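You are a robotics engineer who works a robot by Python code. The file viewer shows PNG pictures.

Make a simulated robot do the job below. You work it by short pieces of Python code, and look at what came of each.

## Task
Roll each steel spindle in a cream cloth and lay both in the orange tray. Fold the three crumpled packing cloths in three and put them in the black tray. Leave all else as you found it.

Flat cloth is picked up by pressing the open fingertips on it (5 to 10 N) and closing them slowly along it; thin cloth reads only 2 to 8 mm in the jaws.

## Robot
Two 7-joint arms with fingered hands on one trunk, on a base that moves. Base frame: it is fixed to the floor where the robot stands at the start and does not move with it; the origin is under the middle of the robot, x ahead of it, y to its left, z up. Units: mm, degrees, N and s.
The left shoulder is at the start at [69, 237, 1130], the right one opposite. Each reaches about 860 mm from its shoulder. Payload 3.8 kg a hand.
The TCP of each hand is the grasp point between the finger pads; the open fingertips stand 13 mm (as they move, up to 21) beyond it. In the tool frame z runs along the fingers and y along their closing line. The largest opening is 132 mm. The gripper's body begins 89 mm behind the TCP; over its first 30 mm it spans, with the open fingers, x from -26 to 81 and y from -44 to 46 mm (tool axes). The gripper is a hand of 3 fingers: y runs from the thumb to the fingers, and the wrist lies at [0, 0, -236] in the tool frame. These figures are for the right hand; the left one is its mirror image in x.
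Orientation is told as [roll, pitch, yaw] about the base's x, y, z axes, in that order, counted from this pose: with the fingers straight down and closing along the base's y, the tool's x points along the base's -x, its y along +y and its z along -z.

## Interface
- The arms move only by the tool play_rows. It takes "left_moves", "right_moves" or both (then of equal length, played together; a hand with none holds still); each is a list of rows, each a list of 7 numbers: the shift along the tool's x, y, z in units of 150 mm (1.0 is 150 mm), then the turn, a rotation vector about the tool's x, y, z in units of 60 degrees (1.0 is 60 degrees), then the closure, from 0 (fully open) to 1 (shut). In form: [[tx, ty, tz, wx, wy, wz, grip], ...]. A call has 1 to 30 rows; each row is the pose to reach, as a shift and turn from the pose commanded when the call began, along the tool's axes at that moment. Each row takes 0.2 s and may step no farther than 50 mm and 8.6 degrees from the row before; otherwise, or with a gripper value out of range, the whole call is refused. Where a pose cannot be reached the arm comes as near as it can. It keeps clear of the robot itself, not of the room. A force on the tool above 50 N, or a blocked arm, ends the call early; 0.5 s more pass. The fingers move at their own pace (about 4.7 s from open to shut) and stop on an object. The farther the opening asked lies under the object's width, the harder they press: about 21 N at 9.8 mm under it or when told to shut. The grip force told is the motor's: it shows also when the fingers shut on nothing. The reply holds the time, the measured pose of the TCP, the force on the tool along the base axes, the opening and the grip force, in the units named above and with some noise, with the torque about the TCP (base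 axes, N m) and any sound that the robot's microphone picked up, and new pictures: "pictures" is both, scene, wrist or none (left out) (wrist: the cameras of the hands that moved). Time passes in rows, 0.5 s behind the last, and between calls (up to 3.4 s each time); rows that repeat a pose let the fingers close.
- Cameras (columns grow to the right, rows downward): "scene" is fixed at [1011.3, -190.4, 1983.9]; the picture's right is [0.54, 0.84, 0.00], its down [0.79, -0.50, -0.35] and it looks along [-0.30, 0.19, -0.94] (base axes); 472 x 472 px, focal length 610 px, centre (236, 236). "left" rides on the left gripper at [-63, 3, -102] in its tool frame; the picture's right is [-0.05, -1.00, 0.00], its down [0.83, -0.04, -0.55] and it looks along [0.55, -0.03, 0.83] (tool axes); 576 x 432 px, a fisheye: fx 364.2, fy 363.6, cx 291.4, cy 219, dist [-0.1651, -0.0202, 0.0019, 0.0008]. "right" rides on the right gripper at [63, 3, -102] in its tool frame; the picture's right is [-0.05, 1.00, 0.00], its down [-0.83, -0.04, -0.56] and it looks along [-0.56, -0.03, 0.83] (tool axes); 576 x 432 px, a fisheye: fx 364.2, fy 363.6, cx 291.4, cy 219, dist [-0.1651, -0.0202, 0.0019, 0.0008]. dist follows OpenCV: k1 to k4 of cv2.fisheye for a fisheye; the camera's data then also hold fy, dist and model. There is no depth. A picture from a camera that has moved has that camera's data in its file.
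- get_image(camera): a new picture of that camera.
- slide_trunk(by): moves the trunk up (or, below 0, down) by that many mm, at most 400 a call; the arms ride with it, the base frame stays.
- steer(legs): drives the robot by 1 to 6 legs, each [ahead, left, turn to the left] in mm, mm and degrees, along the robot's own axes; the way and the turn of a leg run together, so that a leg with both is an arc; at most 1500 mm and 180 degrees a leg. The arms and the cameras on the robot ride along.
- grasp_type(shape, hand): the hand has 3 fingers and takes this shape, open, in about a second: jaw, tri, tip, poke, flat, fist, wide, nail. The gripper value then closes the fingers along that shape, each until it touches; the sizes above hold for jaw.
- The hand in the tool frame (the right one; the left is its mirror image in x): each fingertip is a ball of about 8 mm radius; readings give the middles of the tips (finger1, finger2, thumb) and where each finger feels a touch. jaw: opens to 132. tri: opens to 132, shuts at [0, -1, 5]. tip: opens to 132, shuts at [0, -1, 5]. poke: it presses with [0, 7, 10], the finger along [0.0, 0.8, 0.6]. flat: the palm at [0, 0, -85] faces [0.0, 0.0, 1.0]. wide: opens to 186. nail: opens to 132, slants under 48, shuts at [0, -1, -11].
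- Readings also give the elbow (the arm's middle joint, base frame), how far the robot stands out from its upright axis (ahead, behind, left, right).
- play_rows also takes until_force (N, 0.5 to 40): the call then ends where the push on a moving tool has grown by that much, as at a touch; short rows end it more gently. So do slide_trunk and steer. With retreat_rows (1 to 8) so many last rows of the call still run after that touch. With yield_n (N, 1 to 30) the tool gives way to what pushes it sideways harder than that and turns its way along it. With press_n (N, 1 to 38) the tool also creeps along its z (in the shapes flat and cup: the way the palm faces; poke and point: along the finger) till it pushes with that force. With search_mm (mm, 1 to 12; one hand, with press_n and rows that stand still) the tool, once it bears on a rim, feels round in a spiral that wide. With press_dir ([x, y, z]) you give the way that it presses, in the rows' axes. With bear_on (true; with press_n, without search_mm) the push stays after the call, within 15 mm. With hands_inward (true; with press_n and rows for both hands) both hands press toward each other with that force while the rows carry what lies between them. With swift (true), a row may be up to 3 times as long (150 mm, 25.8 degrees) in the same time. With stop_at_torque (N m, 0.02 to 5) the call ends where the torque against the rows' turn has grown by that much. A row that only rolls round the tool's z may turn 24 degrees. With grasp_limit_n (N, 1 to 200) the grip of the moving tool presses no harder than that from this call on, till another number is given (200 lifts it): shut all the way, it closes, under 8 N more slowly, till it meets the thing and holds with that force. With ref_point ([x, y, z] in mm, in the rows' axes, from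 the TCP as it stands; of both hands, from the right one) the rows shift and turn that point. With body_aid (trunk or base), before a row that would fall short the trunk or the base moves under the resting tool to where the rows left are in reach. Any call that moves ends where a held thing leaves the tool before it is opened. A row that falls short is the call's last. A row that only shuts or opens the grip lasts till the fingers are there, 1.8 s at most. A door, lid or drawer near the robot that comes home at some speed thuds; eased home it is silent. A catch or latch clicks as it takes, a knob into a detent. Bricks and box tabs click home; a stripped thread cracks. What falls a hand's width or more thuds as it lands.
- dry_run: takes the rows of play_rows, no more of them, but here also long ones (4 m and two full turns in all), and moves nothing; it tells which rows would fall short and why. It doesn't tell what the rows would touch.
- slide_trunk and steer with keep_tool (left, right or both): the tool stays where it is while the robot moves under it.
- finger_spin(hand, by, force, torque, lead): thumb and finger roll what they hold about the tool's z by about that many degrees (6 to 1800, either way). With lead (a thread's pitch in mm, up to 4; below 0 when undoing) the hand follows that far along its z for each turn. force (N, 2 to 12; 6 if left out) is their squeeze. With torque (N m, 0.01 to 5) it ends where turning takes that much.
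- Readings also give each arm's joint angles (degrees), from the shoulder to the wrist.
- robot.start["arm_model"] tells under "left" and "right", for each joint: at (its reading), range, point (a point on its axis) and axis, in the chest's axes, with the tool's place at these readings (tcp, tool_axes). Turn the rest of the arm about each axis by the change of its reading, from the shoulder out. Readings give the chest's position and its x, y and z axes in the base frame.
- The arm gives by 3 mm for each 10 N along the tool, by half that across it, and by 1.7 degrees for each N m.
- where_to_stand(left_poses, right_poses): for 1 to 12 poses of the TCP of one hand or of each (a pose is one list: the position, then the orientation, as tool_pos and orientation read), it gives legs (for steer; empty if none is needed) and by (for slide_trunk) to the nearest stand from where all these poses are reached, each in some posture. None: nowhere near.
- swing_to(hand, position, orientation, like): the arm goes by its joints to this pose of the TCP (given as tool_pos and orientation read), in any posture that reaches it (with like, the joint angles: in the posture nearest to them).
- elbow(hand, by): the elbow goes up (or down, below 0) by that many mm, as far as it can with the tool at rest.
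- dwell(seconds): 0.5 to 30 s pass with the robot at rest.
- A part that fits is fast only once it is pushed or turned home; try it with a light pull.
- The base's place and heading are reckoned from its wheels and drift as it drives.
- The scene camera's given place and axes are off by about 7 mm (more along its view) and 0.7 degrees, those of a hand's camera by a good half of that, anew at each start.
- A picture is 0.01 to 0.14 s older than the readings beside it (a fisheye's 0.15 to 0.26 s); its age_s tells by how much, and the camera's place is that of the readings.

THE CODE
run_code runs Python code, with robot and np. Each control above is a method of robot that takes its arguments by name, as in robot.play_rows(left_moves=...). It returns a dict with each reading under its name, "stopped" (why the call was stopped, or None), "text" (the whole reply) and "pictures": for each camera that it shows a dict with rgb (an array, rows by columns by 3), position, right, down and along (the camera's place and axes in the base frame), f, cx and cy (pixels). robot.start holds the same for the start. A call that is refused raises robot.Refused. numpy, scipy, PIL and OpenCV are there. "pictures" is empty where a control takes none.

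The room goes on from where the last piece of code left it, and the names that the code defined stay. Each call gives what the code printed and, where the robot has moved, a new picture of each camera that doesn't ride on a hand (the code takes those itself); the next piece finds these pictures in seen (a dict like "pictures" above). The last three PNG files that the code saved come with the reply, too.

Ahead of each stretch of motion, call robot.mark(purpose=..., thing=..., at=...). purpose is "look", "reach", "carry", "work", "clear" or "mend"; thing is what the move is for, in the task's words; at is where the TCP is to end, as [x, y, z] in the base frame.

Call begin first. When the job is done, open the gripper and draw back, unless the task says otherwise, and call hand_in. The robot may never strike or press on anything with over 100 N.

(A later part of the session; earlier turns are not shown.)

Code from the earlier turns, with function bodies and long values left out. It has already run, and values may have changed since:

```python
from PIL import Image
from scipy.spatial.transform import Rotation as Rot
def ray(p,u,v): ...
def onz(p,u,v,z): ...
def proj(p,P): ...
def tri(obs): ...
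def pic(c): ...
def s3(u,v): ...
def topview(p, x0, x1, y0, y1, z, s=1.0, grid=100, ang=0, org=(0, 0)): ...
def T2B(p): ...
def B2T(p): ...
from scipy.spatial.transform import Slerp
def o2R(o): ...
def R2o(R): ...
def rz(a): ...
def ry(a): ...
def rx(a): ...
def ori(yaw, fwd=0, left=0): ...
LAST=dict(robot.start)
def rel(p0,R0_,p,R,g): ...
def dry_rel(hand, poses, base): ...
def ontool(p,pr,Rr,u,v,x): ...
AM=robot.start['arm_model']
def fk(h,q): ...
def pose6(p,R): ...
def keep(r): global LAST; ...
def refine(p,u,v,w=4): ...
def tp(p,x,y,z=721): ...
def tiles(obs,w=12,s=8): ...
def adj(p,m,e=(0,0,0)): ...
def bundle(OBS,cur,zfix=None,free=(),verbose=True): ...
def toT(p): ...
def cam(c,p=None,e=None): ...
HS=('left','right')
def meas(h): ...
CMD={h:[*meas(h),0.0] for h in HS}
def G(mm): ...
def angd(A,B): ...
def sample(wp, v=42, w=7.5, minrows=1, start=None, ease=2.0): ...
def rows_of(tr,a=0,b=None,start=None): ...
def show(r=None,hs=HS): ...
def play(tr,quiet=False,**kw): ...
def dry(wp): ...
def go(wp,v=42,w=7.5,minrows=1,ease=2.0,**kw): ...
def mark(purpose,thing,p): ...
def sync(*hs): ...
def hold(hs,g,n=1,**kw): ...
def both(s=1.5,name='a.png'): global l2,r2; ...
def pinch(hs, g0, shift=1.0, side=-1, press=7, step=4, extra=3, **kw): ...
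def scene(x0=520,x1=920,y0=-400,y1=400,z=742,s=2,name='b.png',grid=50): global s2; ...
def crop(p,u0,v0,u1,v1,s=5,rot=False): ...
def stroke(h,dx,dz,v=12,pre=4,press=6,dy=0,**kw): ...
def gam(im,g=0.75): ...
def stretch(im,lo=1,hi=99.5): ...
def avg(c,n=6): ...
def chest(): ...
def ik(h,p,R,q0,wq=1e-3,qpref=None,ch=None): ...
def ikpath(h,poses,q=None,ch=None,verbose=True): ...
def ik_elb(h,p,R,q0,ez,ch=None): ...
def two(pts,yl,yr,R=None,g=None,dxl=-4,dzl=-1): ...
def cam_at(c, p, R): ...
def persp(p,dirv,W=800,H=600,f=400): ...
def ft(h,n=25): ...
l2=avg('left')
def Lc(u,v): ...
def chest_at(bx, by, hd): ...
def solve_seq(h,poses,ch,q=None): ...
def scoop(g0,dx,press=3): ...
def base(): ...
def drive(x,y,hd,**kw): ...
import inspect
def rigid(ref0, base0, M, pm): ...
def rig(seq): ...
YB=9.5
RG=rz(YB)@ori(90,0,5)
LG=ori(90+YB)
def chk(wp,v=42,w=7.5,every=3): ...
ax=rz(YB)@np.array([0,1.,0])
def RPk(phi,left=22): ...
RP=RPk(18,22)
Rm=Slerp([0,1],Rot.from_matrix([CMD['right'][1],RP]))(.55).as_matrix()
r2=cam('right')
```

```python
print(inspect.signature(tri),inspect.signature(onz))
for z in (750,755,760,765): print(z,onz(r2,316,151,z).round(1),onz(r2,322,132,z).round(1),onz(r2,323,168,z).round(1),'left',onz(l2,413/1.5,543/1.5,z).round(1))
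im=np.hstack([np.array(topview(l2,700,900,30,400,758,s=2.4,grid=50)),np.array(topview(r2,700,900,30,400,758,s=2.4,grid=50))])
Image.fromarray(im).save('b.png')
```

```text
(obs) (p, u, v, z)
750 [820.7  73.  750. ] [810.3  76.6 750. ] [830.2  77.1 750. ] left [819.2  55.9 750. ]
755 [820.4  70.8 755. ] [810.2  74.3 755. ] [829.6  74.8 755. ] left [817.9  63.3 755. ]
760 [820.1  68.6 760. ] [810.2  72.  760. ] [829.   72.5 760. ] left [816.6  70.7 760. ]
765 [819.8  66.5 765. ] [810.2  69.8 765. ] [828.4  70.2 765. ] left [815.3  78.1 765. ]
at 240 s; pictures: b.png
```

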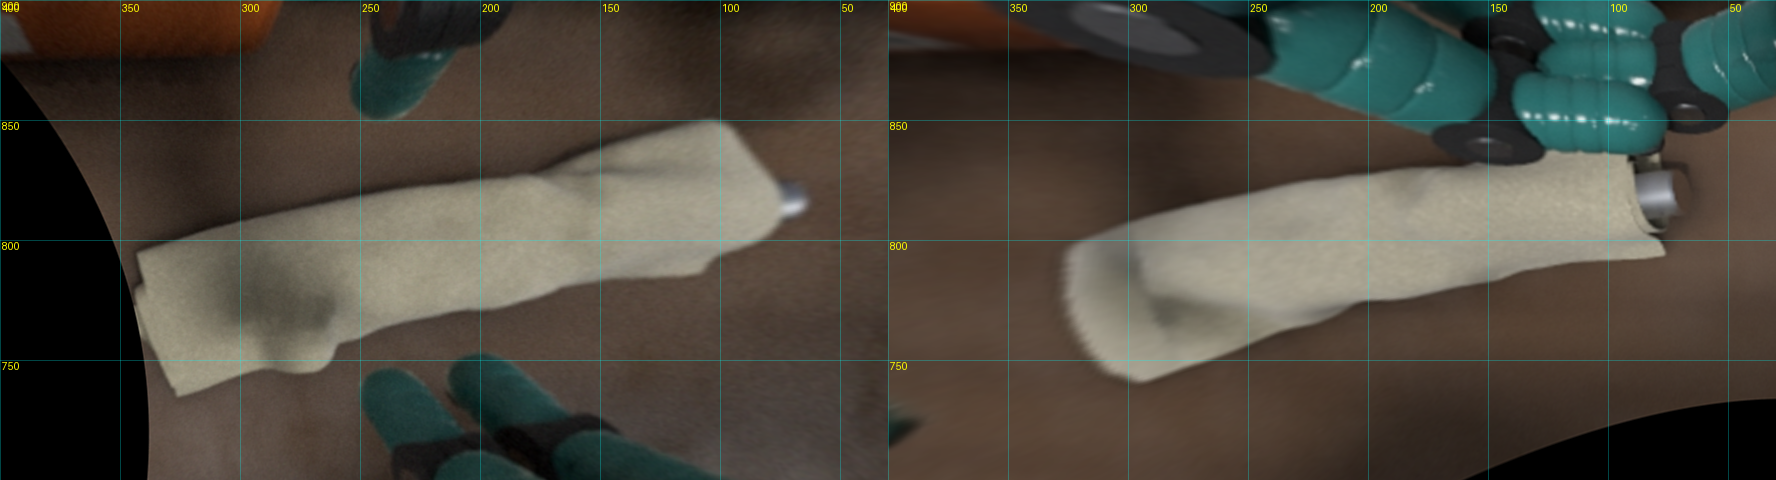

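```python
aB=rz(8)@np.array([0,1.,0]);tip=np.array([820,70,757.]);off=RP@np.array([0,.6,5.2])
p1=tip-aB*20-off
go({'right':[(p1+[2,-6,22],None,0.0),(p1,None,0.0)]},v=[12,7],minrows=10)
print([l for l in LAST['text'].split('\n') if l.startswith('right_fingert')])
both()
```

```text
t 242.9 stopped: None
 right: p [824.5  47.2 761.8] cmd err [-0.1 -0.8  0.4] 0.4deg F [-0.3 -0.6  0.6] gap 0.0 grip 0.1 elbow [ 897. -322. 1028.] q [39.6, 76.3, -43.0, 132.8, 83.8, -62.1, -9.0]
 > right joints allow a turn about the tool's z of: [180.0, -160.0]
['right_fingertips: [[11.7, 18.9, -22.0], [-11.9, 17.6, -22.4], [0.0, 26.9, -19.7]]']
at 243 s; pictures: scene, a.png
```

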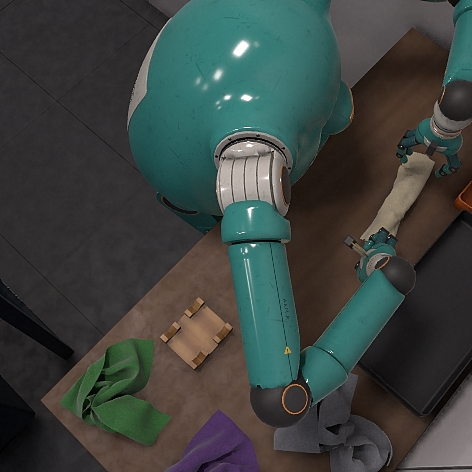

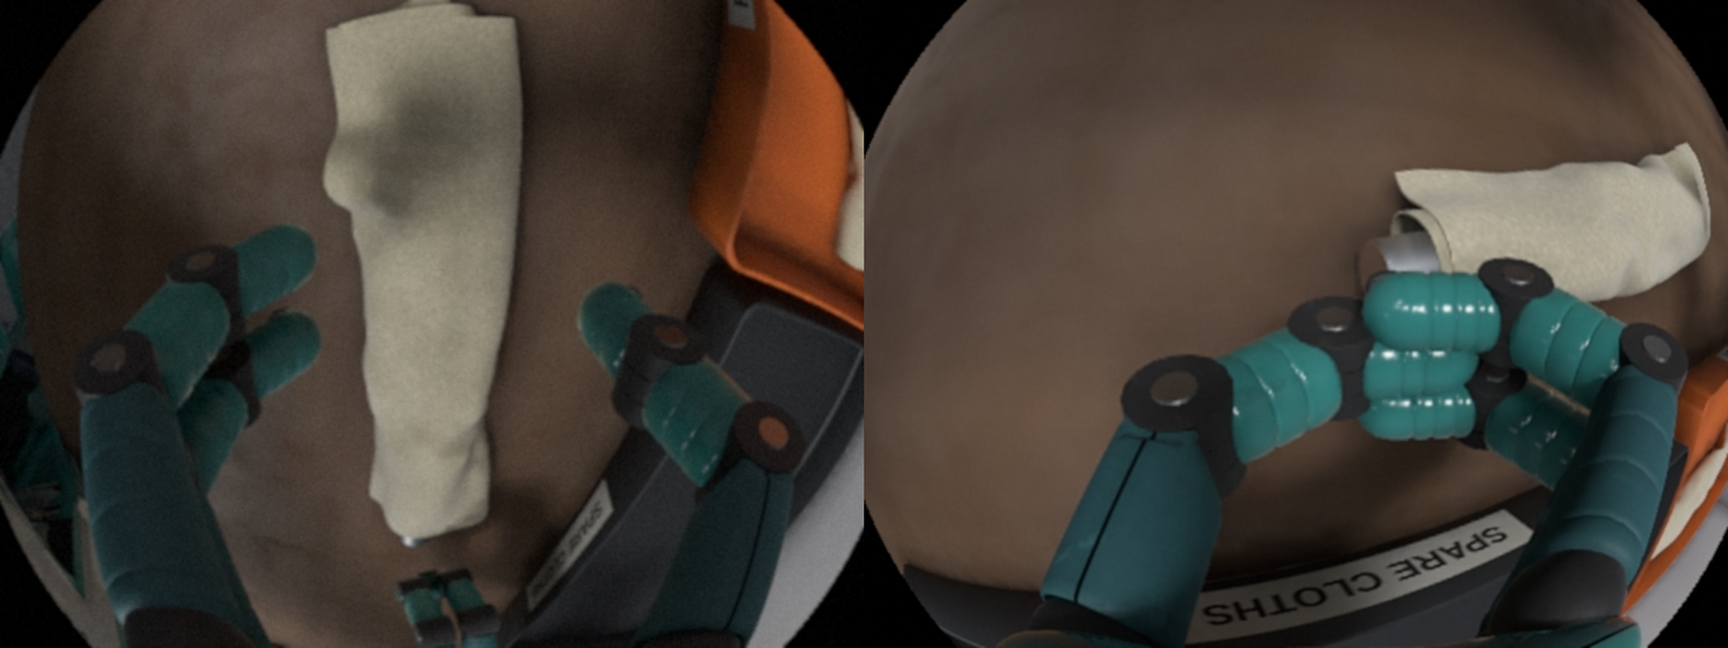

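```python
mark('mend','steel spindle (tip sticking out of its cloth)',(826,85,780))
RP=RPk(18,36)
offT=RP@np.array([0,-39,3.8]);print(offT)
p1=tip-aB*20-offT;p2=tip+aB*24-offT
wp={'right':[(p1+[0,-5,32],RP,G(60)),(p1,None,None),(p2,None,None)]}
chk(wp,every=2)
go({'right':wp['right'][:1]},v=16,w=4)
keep(robot.grasp_type(shape='jaw',hand='right'))
print([l for l in LAST['text'].split('\n') if l.startswith('right_finger')])
both()
```

```text
[ -3.08473234 -30.24195675 -24.72546214]
right 0 [825.  57. 790.] [ 39.  79. -40. 135.  88. -60.  -9.] [ 897. -327. 1042.] 0.0 marg 9.0
right 2 [826.  78. 795.] [ 33.  79. -36. 134.  91. -49. -15.] [ 883. -341. 1037.] 0.0 marg 10.0
right 4 [820. 124. 782.] [ 40.  69. -41. 131.  82. -54.  -7.] [ 897. -301.  991.] 0.0 marg 13.0
t 244.4 stopped: None
 right: p [825.2  75.  815. ] cmd err [-0.7 -0.5  1.3] 0.2deg F [-0.3 -0.7  0.5] gap 0.0 grip 0.0 elbow [ 884. -345. 1054.] q [33.4, 81.7, -34.0, 136.1, 93.3, -49.1, -13.9]
 > right joints allow a turn about the tool's z of: [180.0, -150.0]
['right_finger_gap: 131.9', 'right_fingertips: [[12.0, 74.2, 6.3], [-12.2, 76.8, 5.1], [0.5, -73.3, 6.4]]']
at 245 s; pictures: scene, a.png
```

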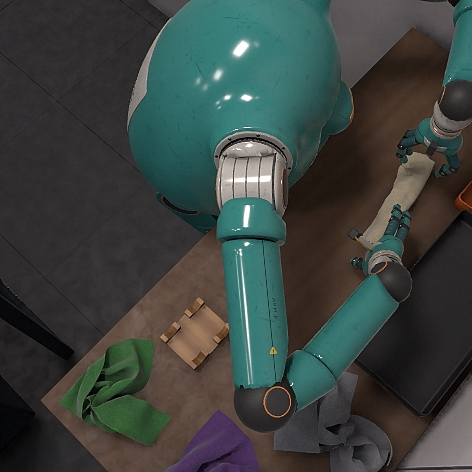

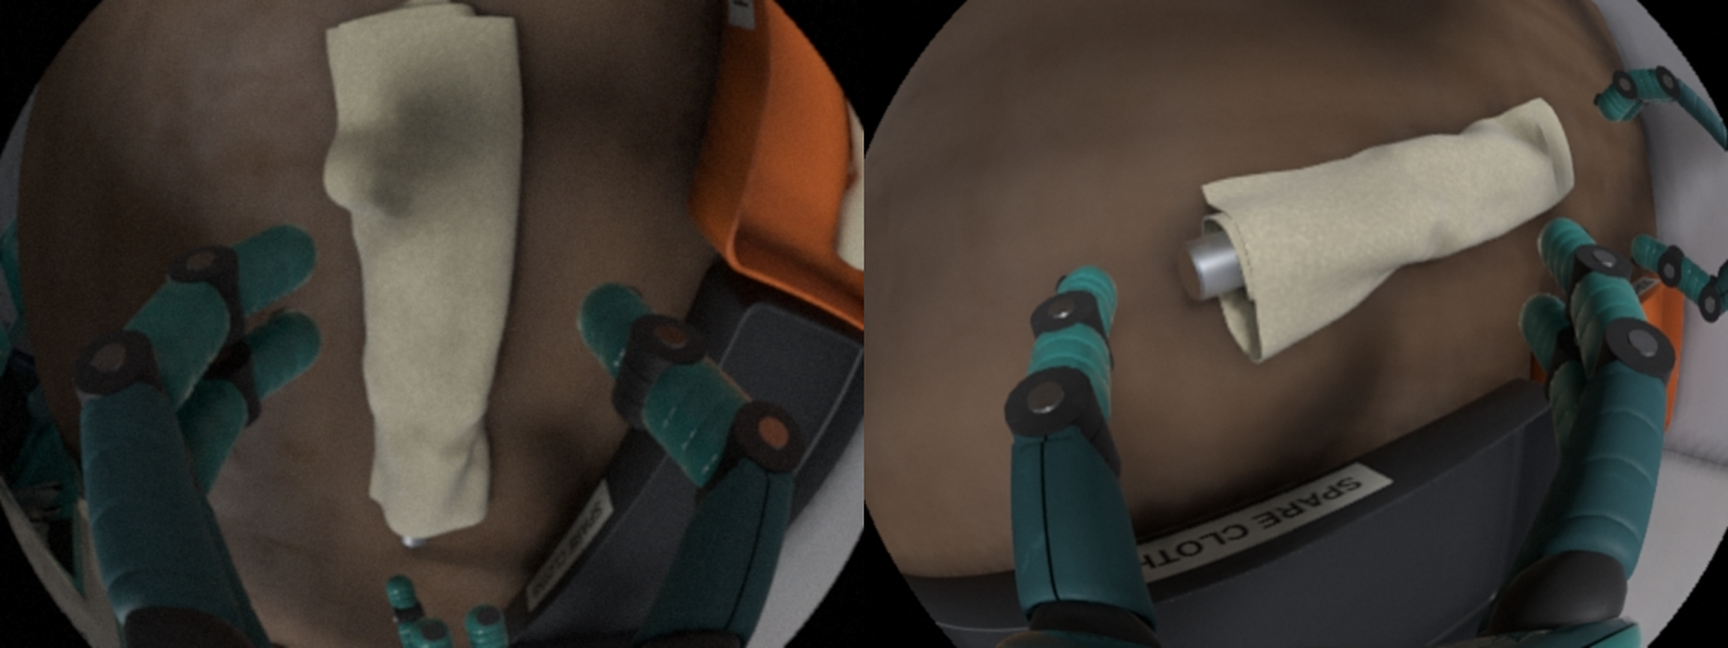

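```python
print(onz(r2,(1190-864)/1.5,272/1.5,757).round(1))
go({'right':[(p1,None,G(58))]},v=5,minrows=14)
ft=np.array(LAST['right_fingertips']);p,R=meas('right');print([ (p+R@f).round(1) for f in ft])
both()
```

```text
[820.4  71.7 757. ]
t 248.4 stopped: None
 right: p [826.1  80.2 782.5] cmd err [ 0.2 -0.2  0.8] 0.2deg F [-0.5 -0.5  0.7] gap 57.7 grip 0.2 elbow [ 882. -338. 1027.] q [32.9, 77.1, -37.6, 132.5, 88.6, -48.9, -15.4]
 > right joints allow a turn about the tool's z of: [190.0, -150.0]
[array([814.5, 110.8, 802.4]), array([837.1, 115.7, 795.1]), array([822.6,  51.1, 758.7])]
at 248 s; pictures: scene, a.png
```

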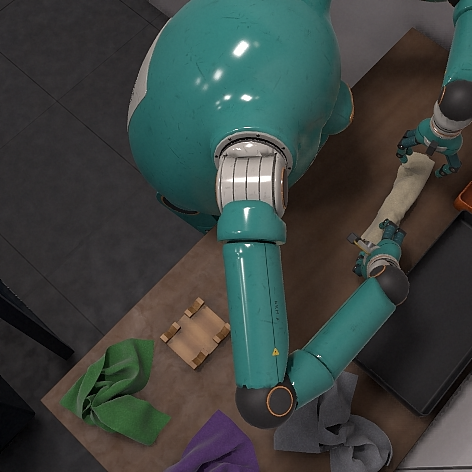

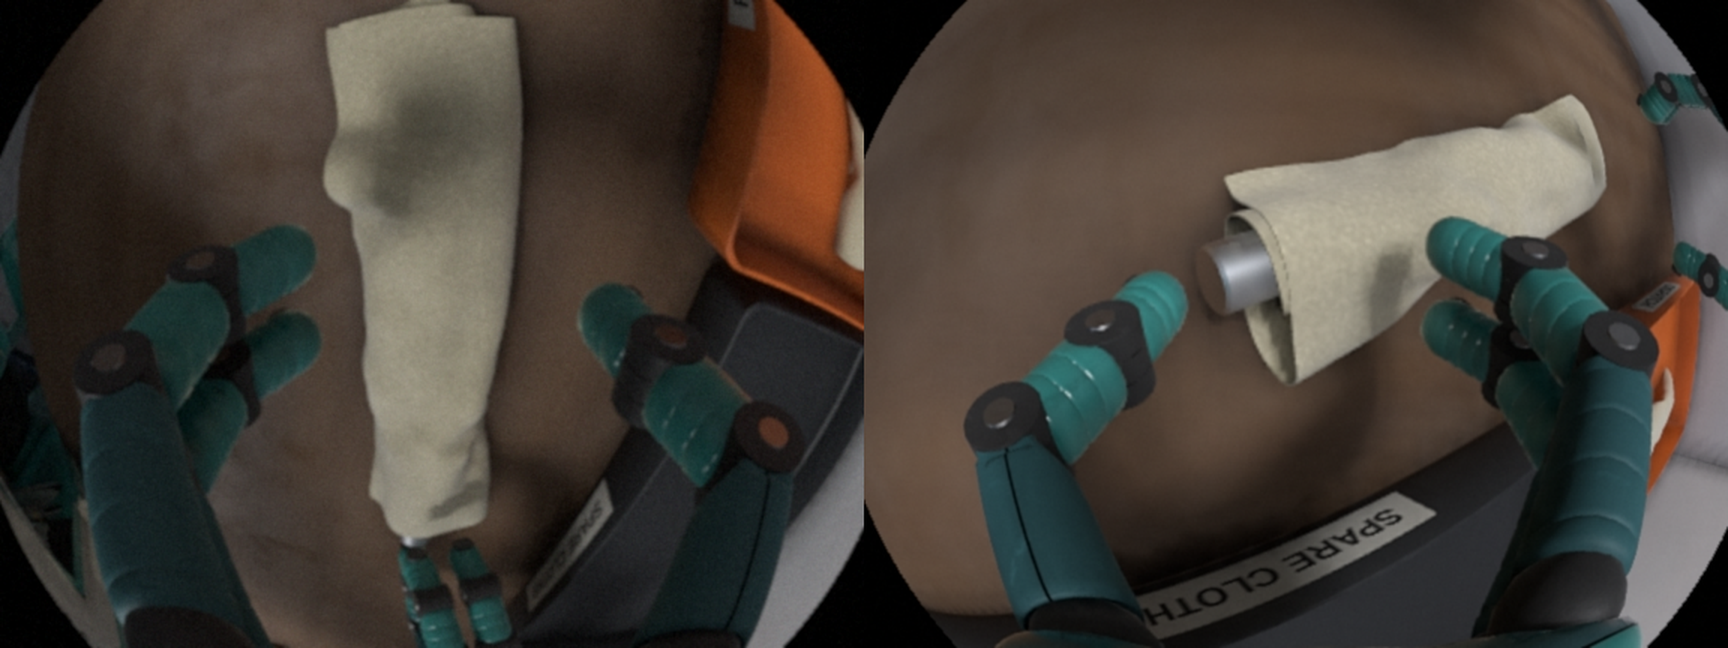

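```python
mark('work','steel spindle (push it into its cloth)',p1+aB*48)
l_prev=l2
go({'right':[(p1+aB*34+[0,0,-1.5],None,None)]},v=5,until_force=14)
both()
```

```text
t 250.5 stopped: None
 right: p [821.6 113.3 780.8] cmd err [ 0.5 -0.8  0.6] 0.3deg F [-0.2 -2.3  0.5] gap 57.4 grip 0.0 elbow [ 893. -310.  998.] q [38.4, 70.4, -40.6, 131.2, 83.1, -52.8, -8.8]
 > right_touch: [-, -, [0.0, -31.3, 9.2]]
 > right joints allow a turn about the tool's z of: [180.0, -160.0]
at 251 s; pictures: scene, a.png
```

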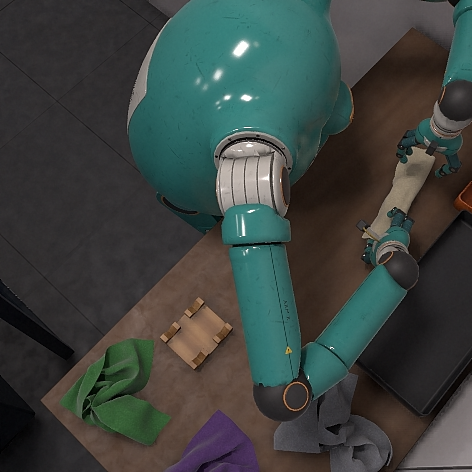

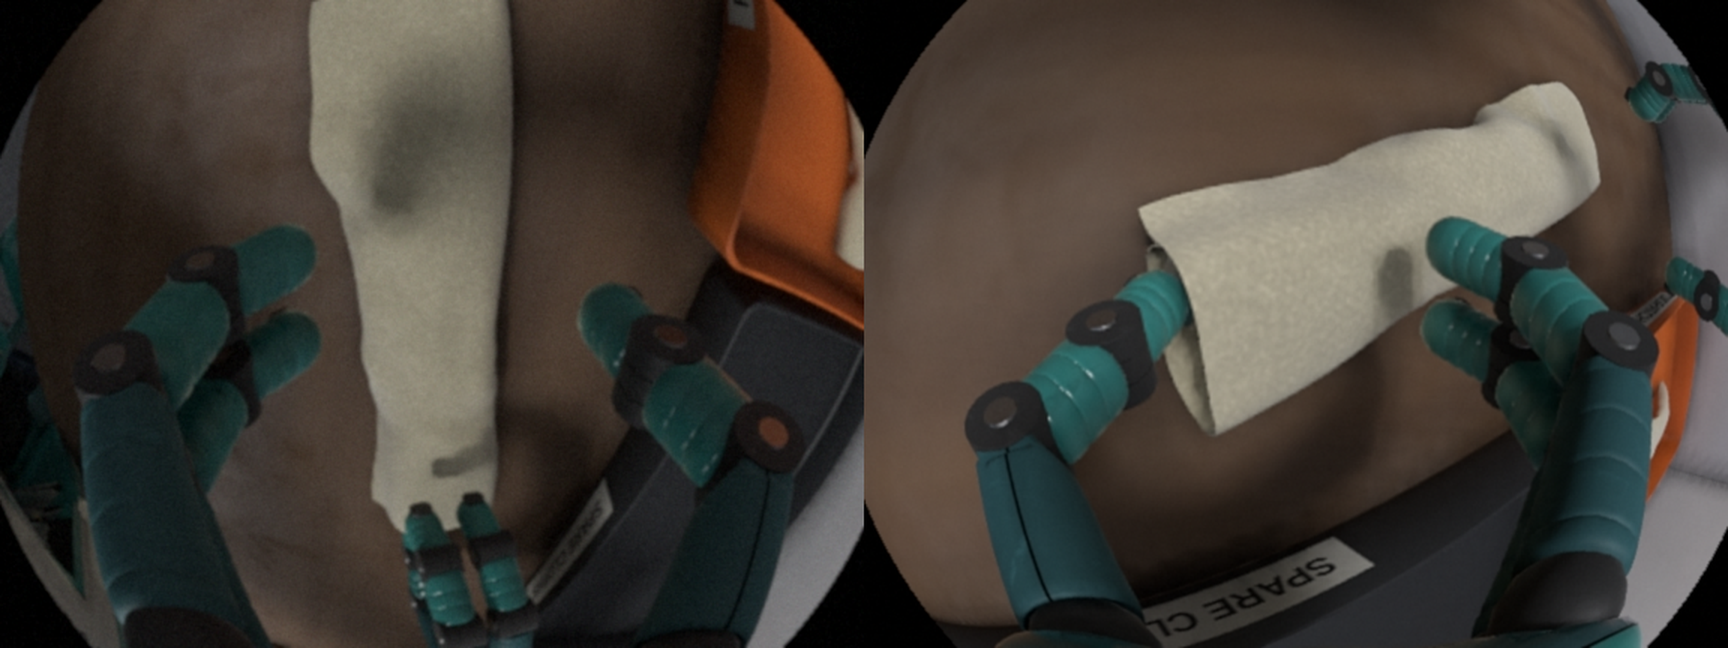

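```python
ft=np.array(LAST['right_fingertips']);p,R=meas('right');print('thumb',(p+R@ft[2]).round(1))
for u,v,z in ((1141,207,745),(1195,310,772),(1216,434,752),(1150,250,745)): print(onz(r2,(u-864)/1.5,v/1.5,z).round(1))
im=np.hstack([np.array(topview(l2,700,900,30,400,758,s=2.4,grid=50)),np.array(topview(r2,700,900,30,400,758,s=2.4,grid=50))])
Image.fromarray(im).save('a.png');scene(650,950,-50,420,z=755,s=3)
```

```text
thumb [818.2  84.1 757. ]
[794.2  90.1 745. ]
[819.3  92.2 772. ]
[858.8 100.2 752. ]
[806.1  91.4 745. ]
at 251 s; pictures: a.png, b.png
```

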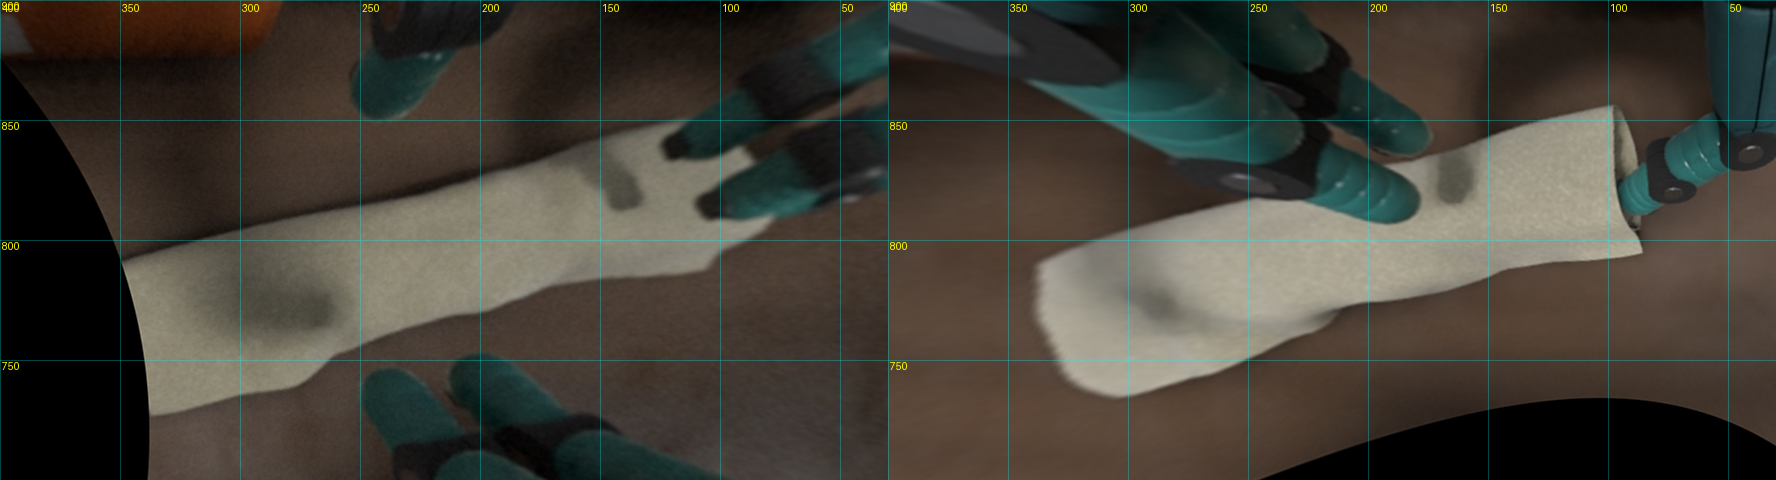

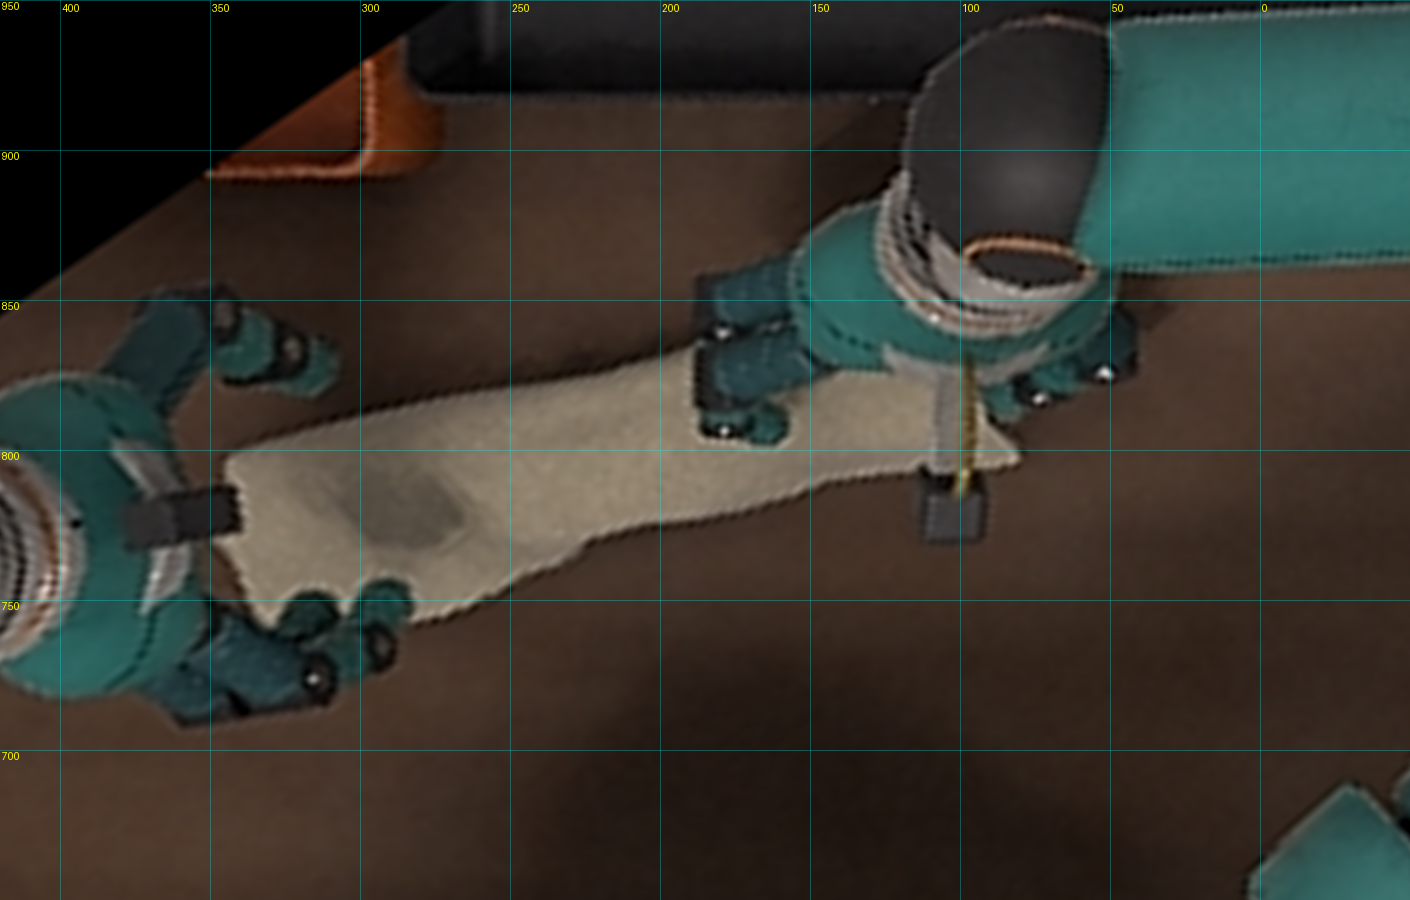

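```python
go({'right':[(p1+aB*57+[0,0,-4],None,None)]},v=5,until_force=10)
both()
ft=np.array(LAST['right_fingertips']);p,R=meas('right');print('thumb',(p+R@ft[2]).round(1))
scene(650,950,-50,420,z=755,s=3)
```

```text
t 252.5 stopped: None
 right: p [818.3 136.  778.8] cmd err [ 0.3 -0.9  1.1] 0.2deg F [-0.2 -0.8  0.6] gap 56.7 grip 0.0 elbow [ 900. -289.  981.] q [41.6, 65.9, -42.6, 129.8, 79.9, -54.9, -5.4]
 > right joints allow a turn about the tool's z of: [180.0, -170.0]
thumb [815.5 106.1 755.1]
at 253 s; pictures: scene, a.png, b.png
```

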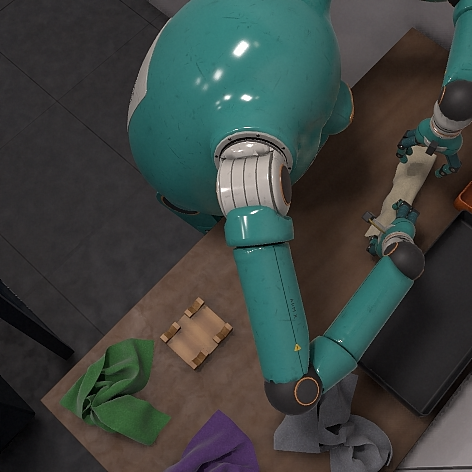

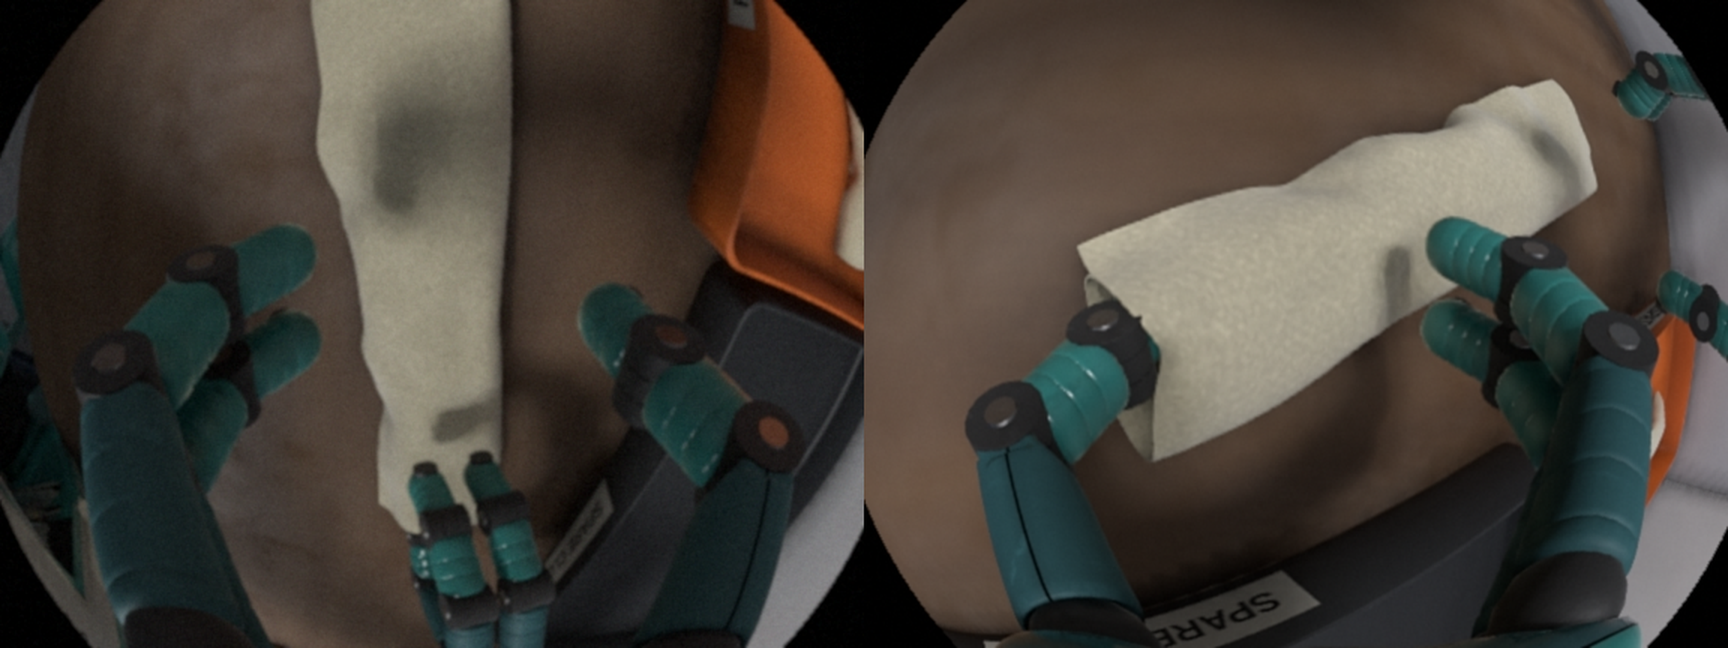

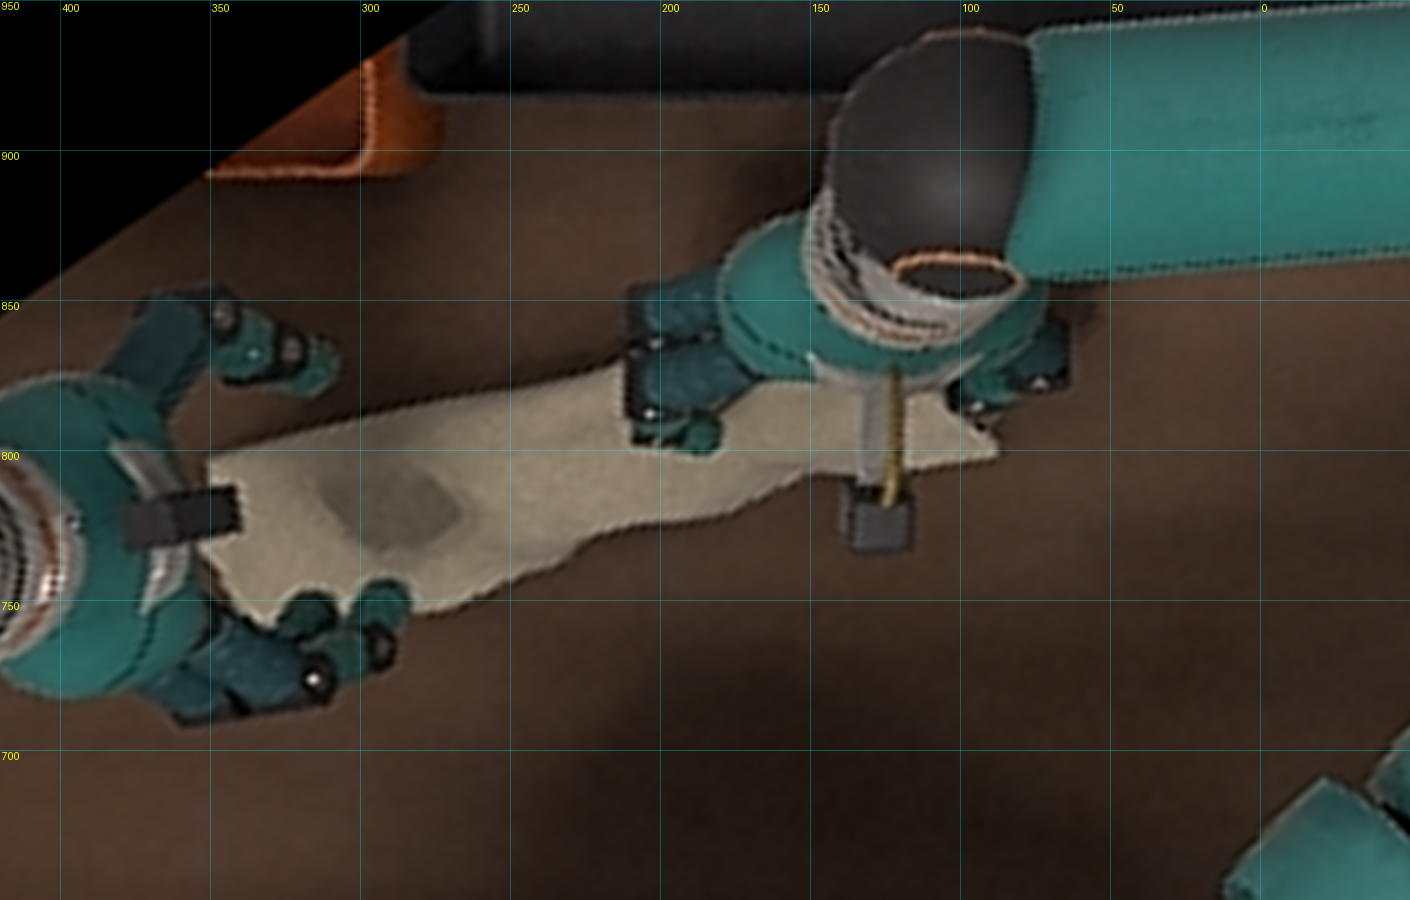

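```python
mark('reach','steel spindle rolled in cream cloth',(809,163,757))
Rm=Slerp([0,1],Rot.from_matrix([RP,RG]))
wp={'right':[(p1+aB*22+[0,0,2],None,G(64)),(p1+aB*20+[0,0,38],Rm(.12).as_matrix(),None),((818,120,822),Rm(.6).as_matrix(),None),((809,163,806),RG,None)],
    'left':[(None,None,G(66)),None,((784,265,825),None,None),((782,264,803),None,None)]}
chk(wp,v=[14,20,30,30],w=8,every=4)
go(wp,v=[14,20,30,30],w=8)
both()
im=np.hstack([np.array(topview(l2,700,900,30,400,758,s=2.4,grid=50)),np.array(topview(r2,700,900,30,400,758,s=2.4,grid=50))])
Image.fromarray(im).save('b.png')
```

```text
right 0 [819. 127. 778.] [ 40.  68. -42. 130.  81. -54.  -7.] [ 896. -298.  986.] 0.0 marg 14.0
right 4 [823. 100. 820.] [ 44.  75. -38. 134.  90. -59. -17.] [ 907. -308. 1028.] 0.0 marg 10.0
right 8 [821. 110. 822.] [ 57.  67. -45. 134.  86. -74. -34.] [ 938. -253. 1020.] 0.0 marg 10.0
right 12 [816. 131. 820.] [ 69.  58. -54. 133.  78. -86. -49.] [ 961. -183. 1016.] 0.0 marg 11.0
right 16 [809. 163. 806.] [ 77.  47. -64. 131.  68. -93. -63.] [ 967. -112. 1013.] 0.0 marg 13.0
left 0 [786. 267. 835.] [  87.   39.  -65.  119. -104.   98.   75.] [ 637.  524. 1038.] 0.0 marg 17.0
left 4 [786. 267. 835.] [  87.   39.  -65.  119. -104.   98.   75.] [ 637.  524. 1038.] 0.0 marg 17.0
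left 8 [785. 266. 830.] [  86.   39.  -65.  119. -105.   97.   75.] [ 636.  523. 1035.] 0.0 marg 18.0
left 12 [783. 265. 820.] [  85.   38.  -66.  119. -106.   97.   75.] [ 635.  523. 1029.] 0.0 marg 18.0
left 16 [782. 264. 803.] [  84.   38.  -68.  118. -108.   95.   75.] [ 632.  522. 1020.] 0.0 marg 20.0
t 256.8 stopped: None
 right: p [809.  162.3 806.8] cmd err [-0.  -0.7  0.8] 0.2deg F [-0.2 -0.3 -0.1] gap 63.3 grip 0.1 elbow [ 967. -111. 1015.] q [77.4, 47.4, -64.7, 131.3, 68.5, -92.9, -62.7]
 left: p [782.8 263.1 801.3] cmd err [ 0.8 -0.9 -1.7] 0.3deg F [0.4 0.1 0. ] gap 65.8 grip 0.1 elbow [ 632.  521. 1020.] q [83.8, 37.8, -68.1, 118.2, -108.7, 95.3, 74.7]
 > left joints allow a turn about the tool's z of: [250.0, -100.0]
 > right joints allow a turn about the tool's z of: [240.0, -110.0]
at 257 s; pictures: scene, a.png, b.png
```

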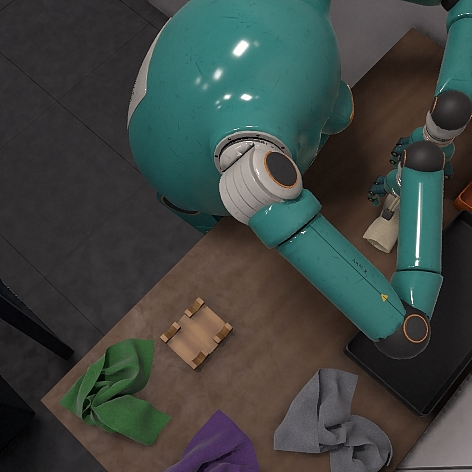

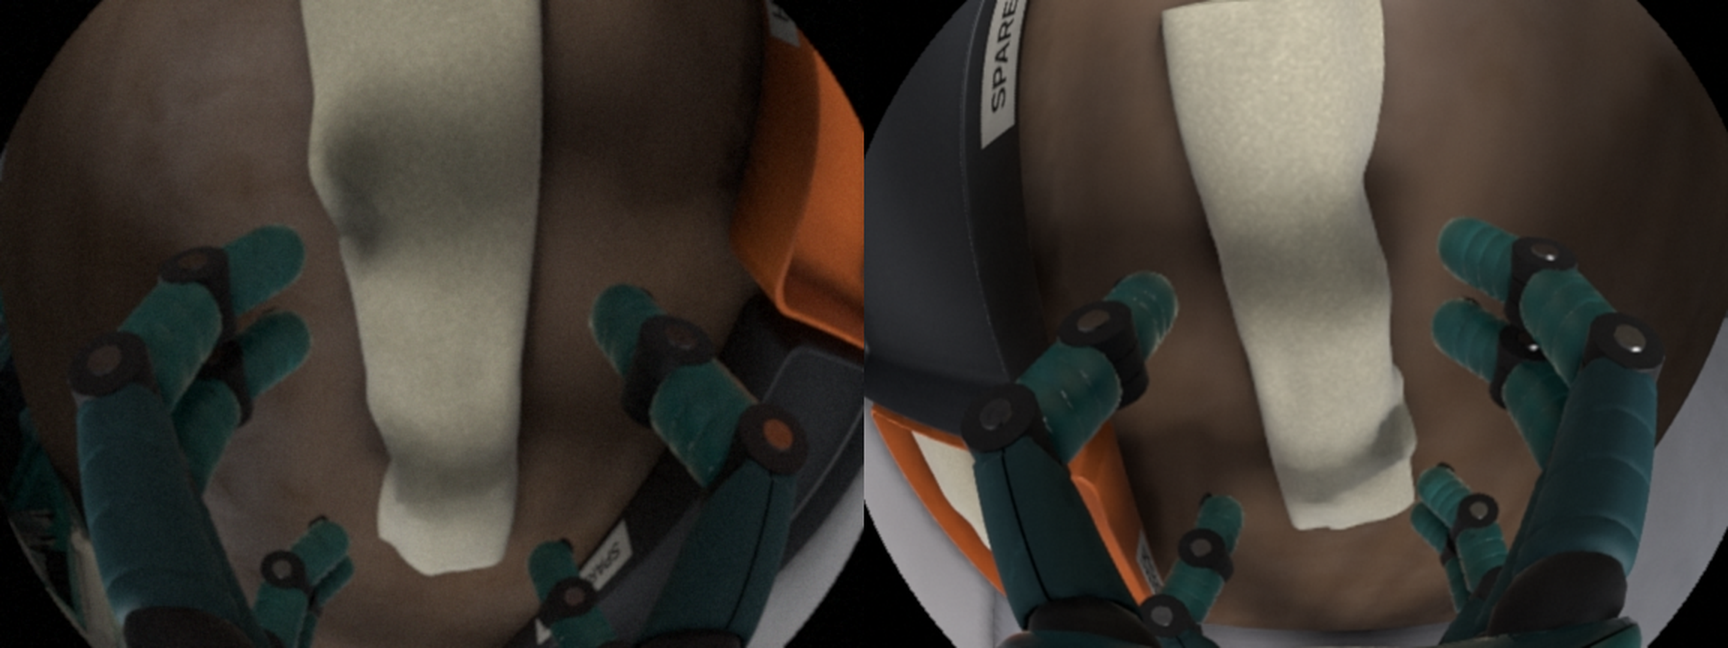

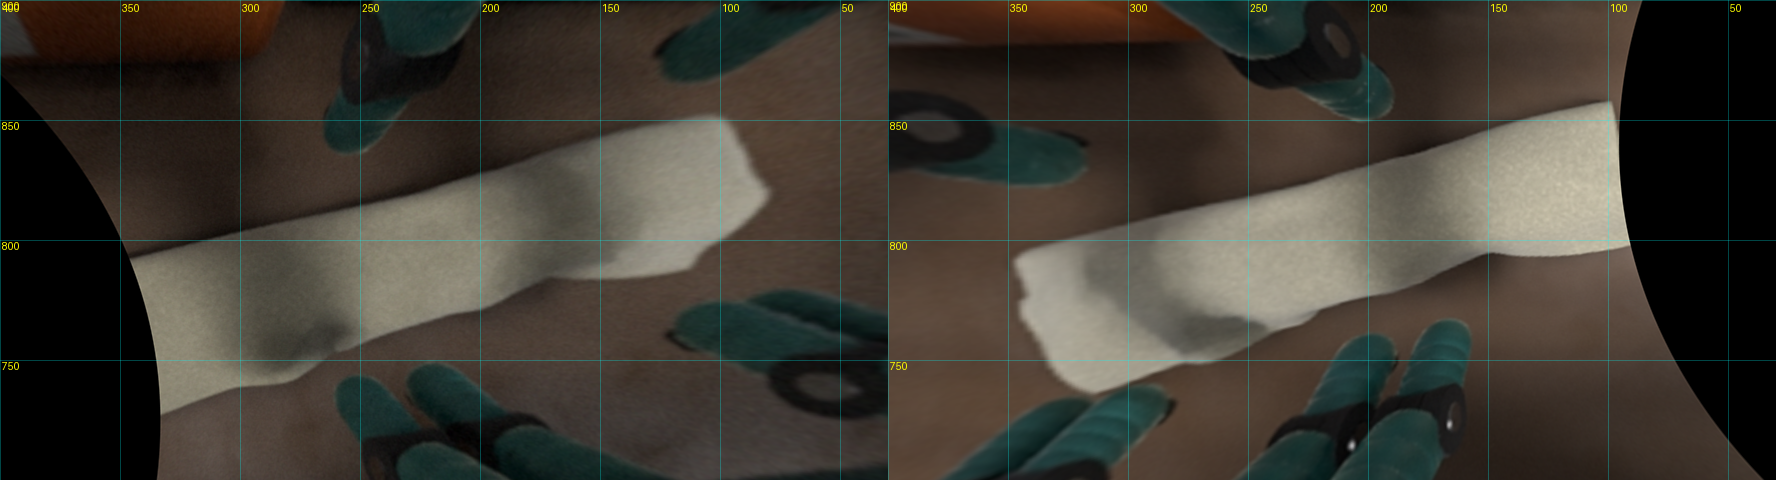

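```python
RG2=rz(4)@RG;LG2=rz(4)@LG
go({'right':[((812,163,785),RG2,G(64)),((813,163,758),None,None)],'left':[((780,262,781),LG2,G(70)),((779.5,262,754),None,None)]},v=[14,9],quiet=True)
hold(HS,None,3,press_n=2.5);sync()
both()
```

```text
t 259.2 stopped: None
 left: p [780.3 261.7 752.9] cmd err [ 0.8 -0.3 -1.1] 0.2deg F [ 0.6 -0.3  2.3] gap 69.3 grip 0.0 elbow [622. 515. 993.] q [79.3, 36.3, -71.7, 115.0, -114.8, 91.8, 76.5]
 right: p [812.6 162.3 756. ] cmd err [-0.4 -0.7 -2. ] 0.3deg F [-0.1 -0.1  0. ] gap 63.3 grip 0.1 elbow [ 958. -120.  993.] q [73.3, 46.8, -69.5, 127.0, 61.8, -87.8, -70.1]
 > left_touch: [[-8.2, 44.5, 14.8], -, -]
 > left joints allow a turn about the tool's z of: [260.0, -110.0]
 > right joints allow a turn about the tool's z of: [260.0, -110.0]
at 259 s; pictures: scene, a.png
```

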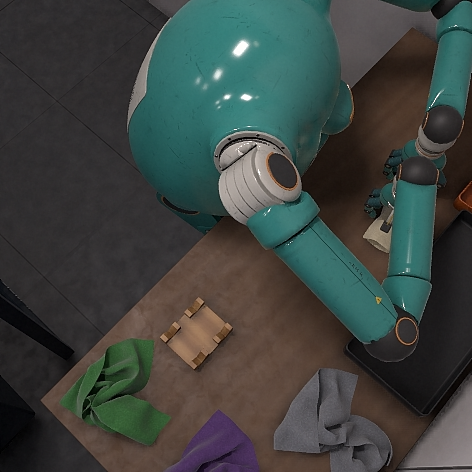

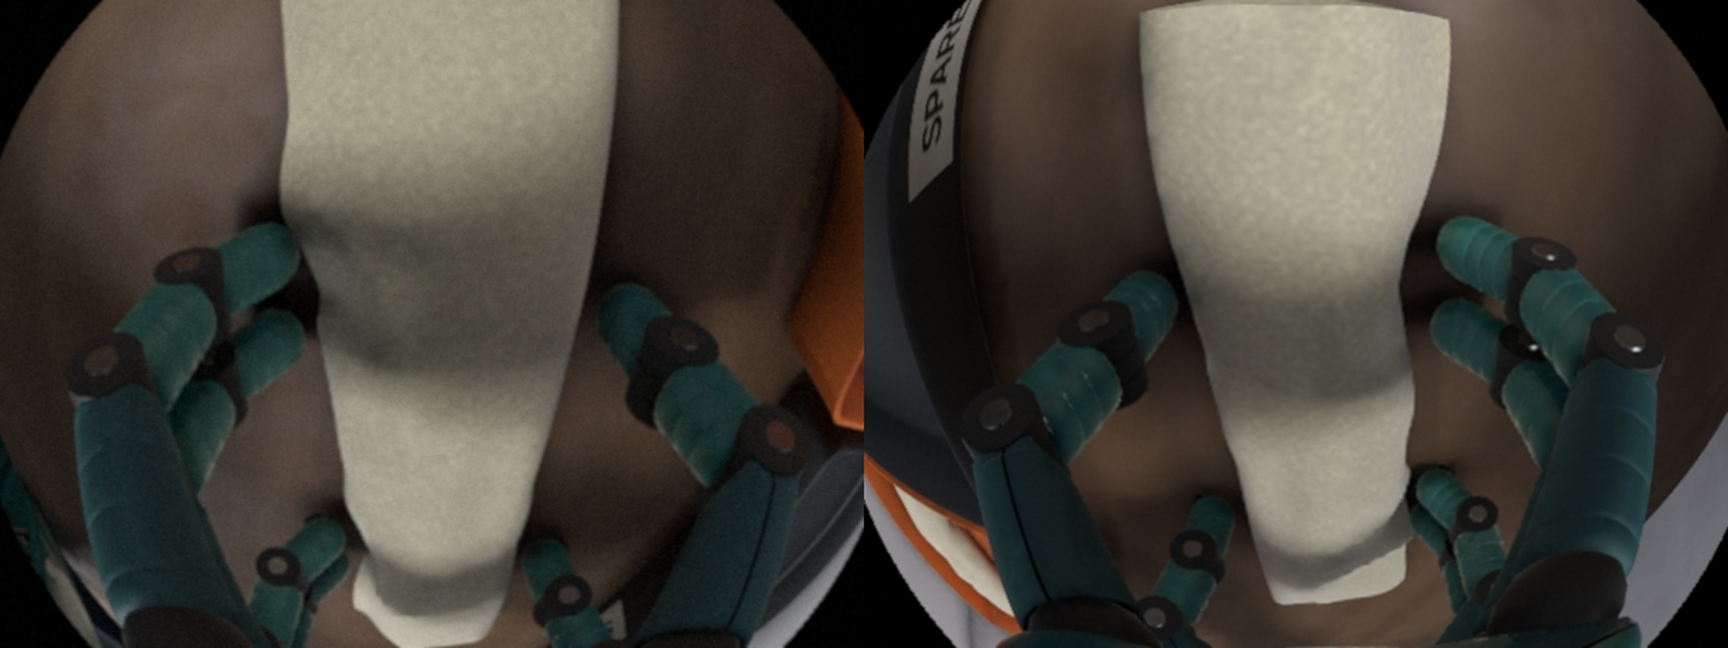

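```python
g0={'left':69,'right':63};dx={'left':3,'right':-3};dz={'left':-0.3,'right':-2.0};tr={}
for h in HS:
    p,R,_=CMD[h];tr[h]=[(p+np.array([dx[h]*min(1,(i+1)/5),0,dz[h]]),R,G(max(0,g0[h]-7*(i+1)))) for i in range(10)]
    tr[h]+=[(tr[h][-1][0],R,1.0)]*3
play(tr)
mark('carry','steel spindle rolled in cream cloth',(950,392,763))
go({h:[(CMD[h][0]+[0,0,25],None,None)] for h in HS},v=6)
both()
```

```text
t 263.9 stopped: None
 left: p [783.  261.3 751.4] cmd err [-0.3 -0.3 -1.2] 0.3deg F [-0.7 -1.2 -0.3] gap 23.8 grip 20.7 elbow [623. 514. 993.] q [79.4, 36.1, -71.7, 114.4, -115.0, 91.6, 76.1]
 right: p [809.5 162.7 753.8] cmd err [-0.1  0.4 -0.2] 0.2deg F [-1.   0.5  0.3] gap 26.6 grip 21.2 elbow [ 958. -118.  991.] q [73.1, 46.3, -69.8, 126.9, 61.4, -88.0, -69.7]
 > left_touch: [[-10.4, 11.9, -1.7], [14.0, 16.7, 10.6], -]
 > right_touch: [[15.7, 17.8, 11.0], -, -]
 > left joints allow a turn about the tool's z of: [260.0, -110.0]
 > right joints allow a turn about the tool's z of: [260.0, -110.0]
t 265.6 stopped: None
 left: p [783.1 261.4 777.2] cmd err [-0.2 -0.2 -0.4] 0.3deg F [ 0.1 -0.2 -4.4] gap 12.6 grip 21.4 elbow [ 629.  516. 1005.] q [81.4, 36.6, -69.6, 116.5, -112.1, 94.0, 77.5]
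 right: p [810.4 162.2 778.5] cmd err [ 0.8 -0.  -0.5] 0.1deg F [-0.1  0.1 -4.3] gap 24.1 grip 21.3 elbow [ 963. -116. 1003.] q [75.2, 47.2, -67.7, 129.2, 64.8, -89.9, -68.5]
 > right_touch: [[12.1, 14.5, -0.1], [-11.1, 14.3, -0.7], -]
 > left joints allow a turn about the tool's z of: [250.0, -100.0]
 > right joints allow a turn about the tool's z of: [250.0, -110.0]
at 266 s; pictures: scene, a.png
```

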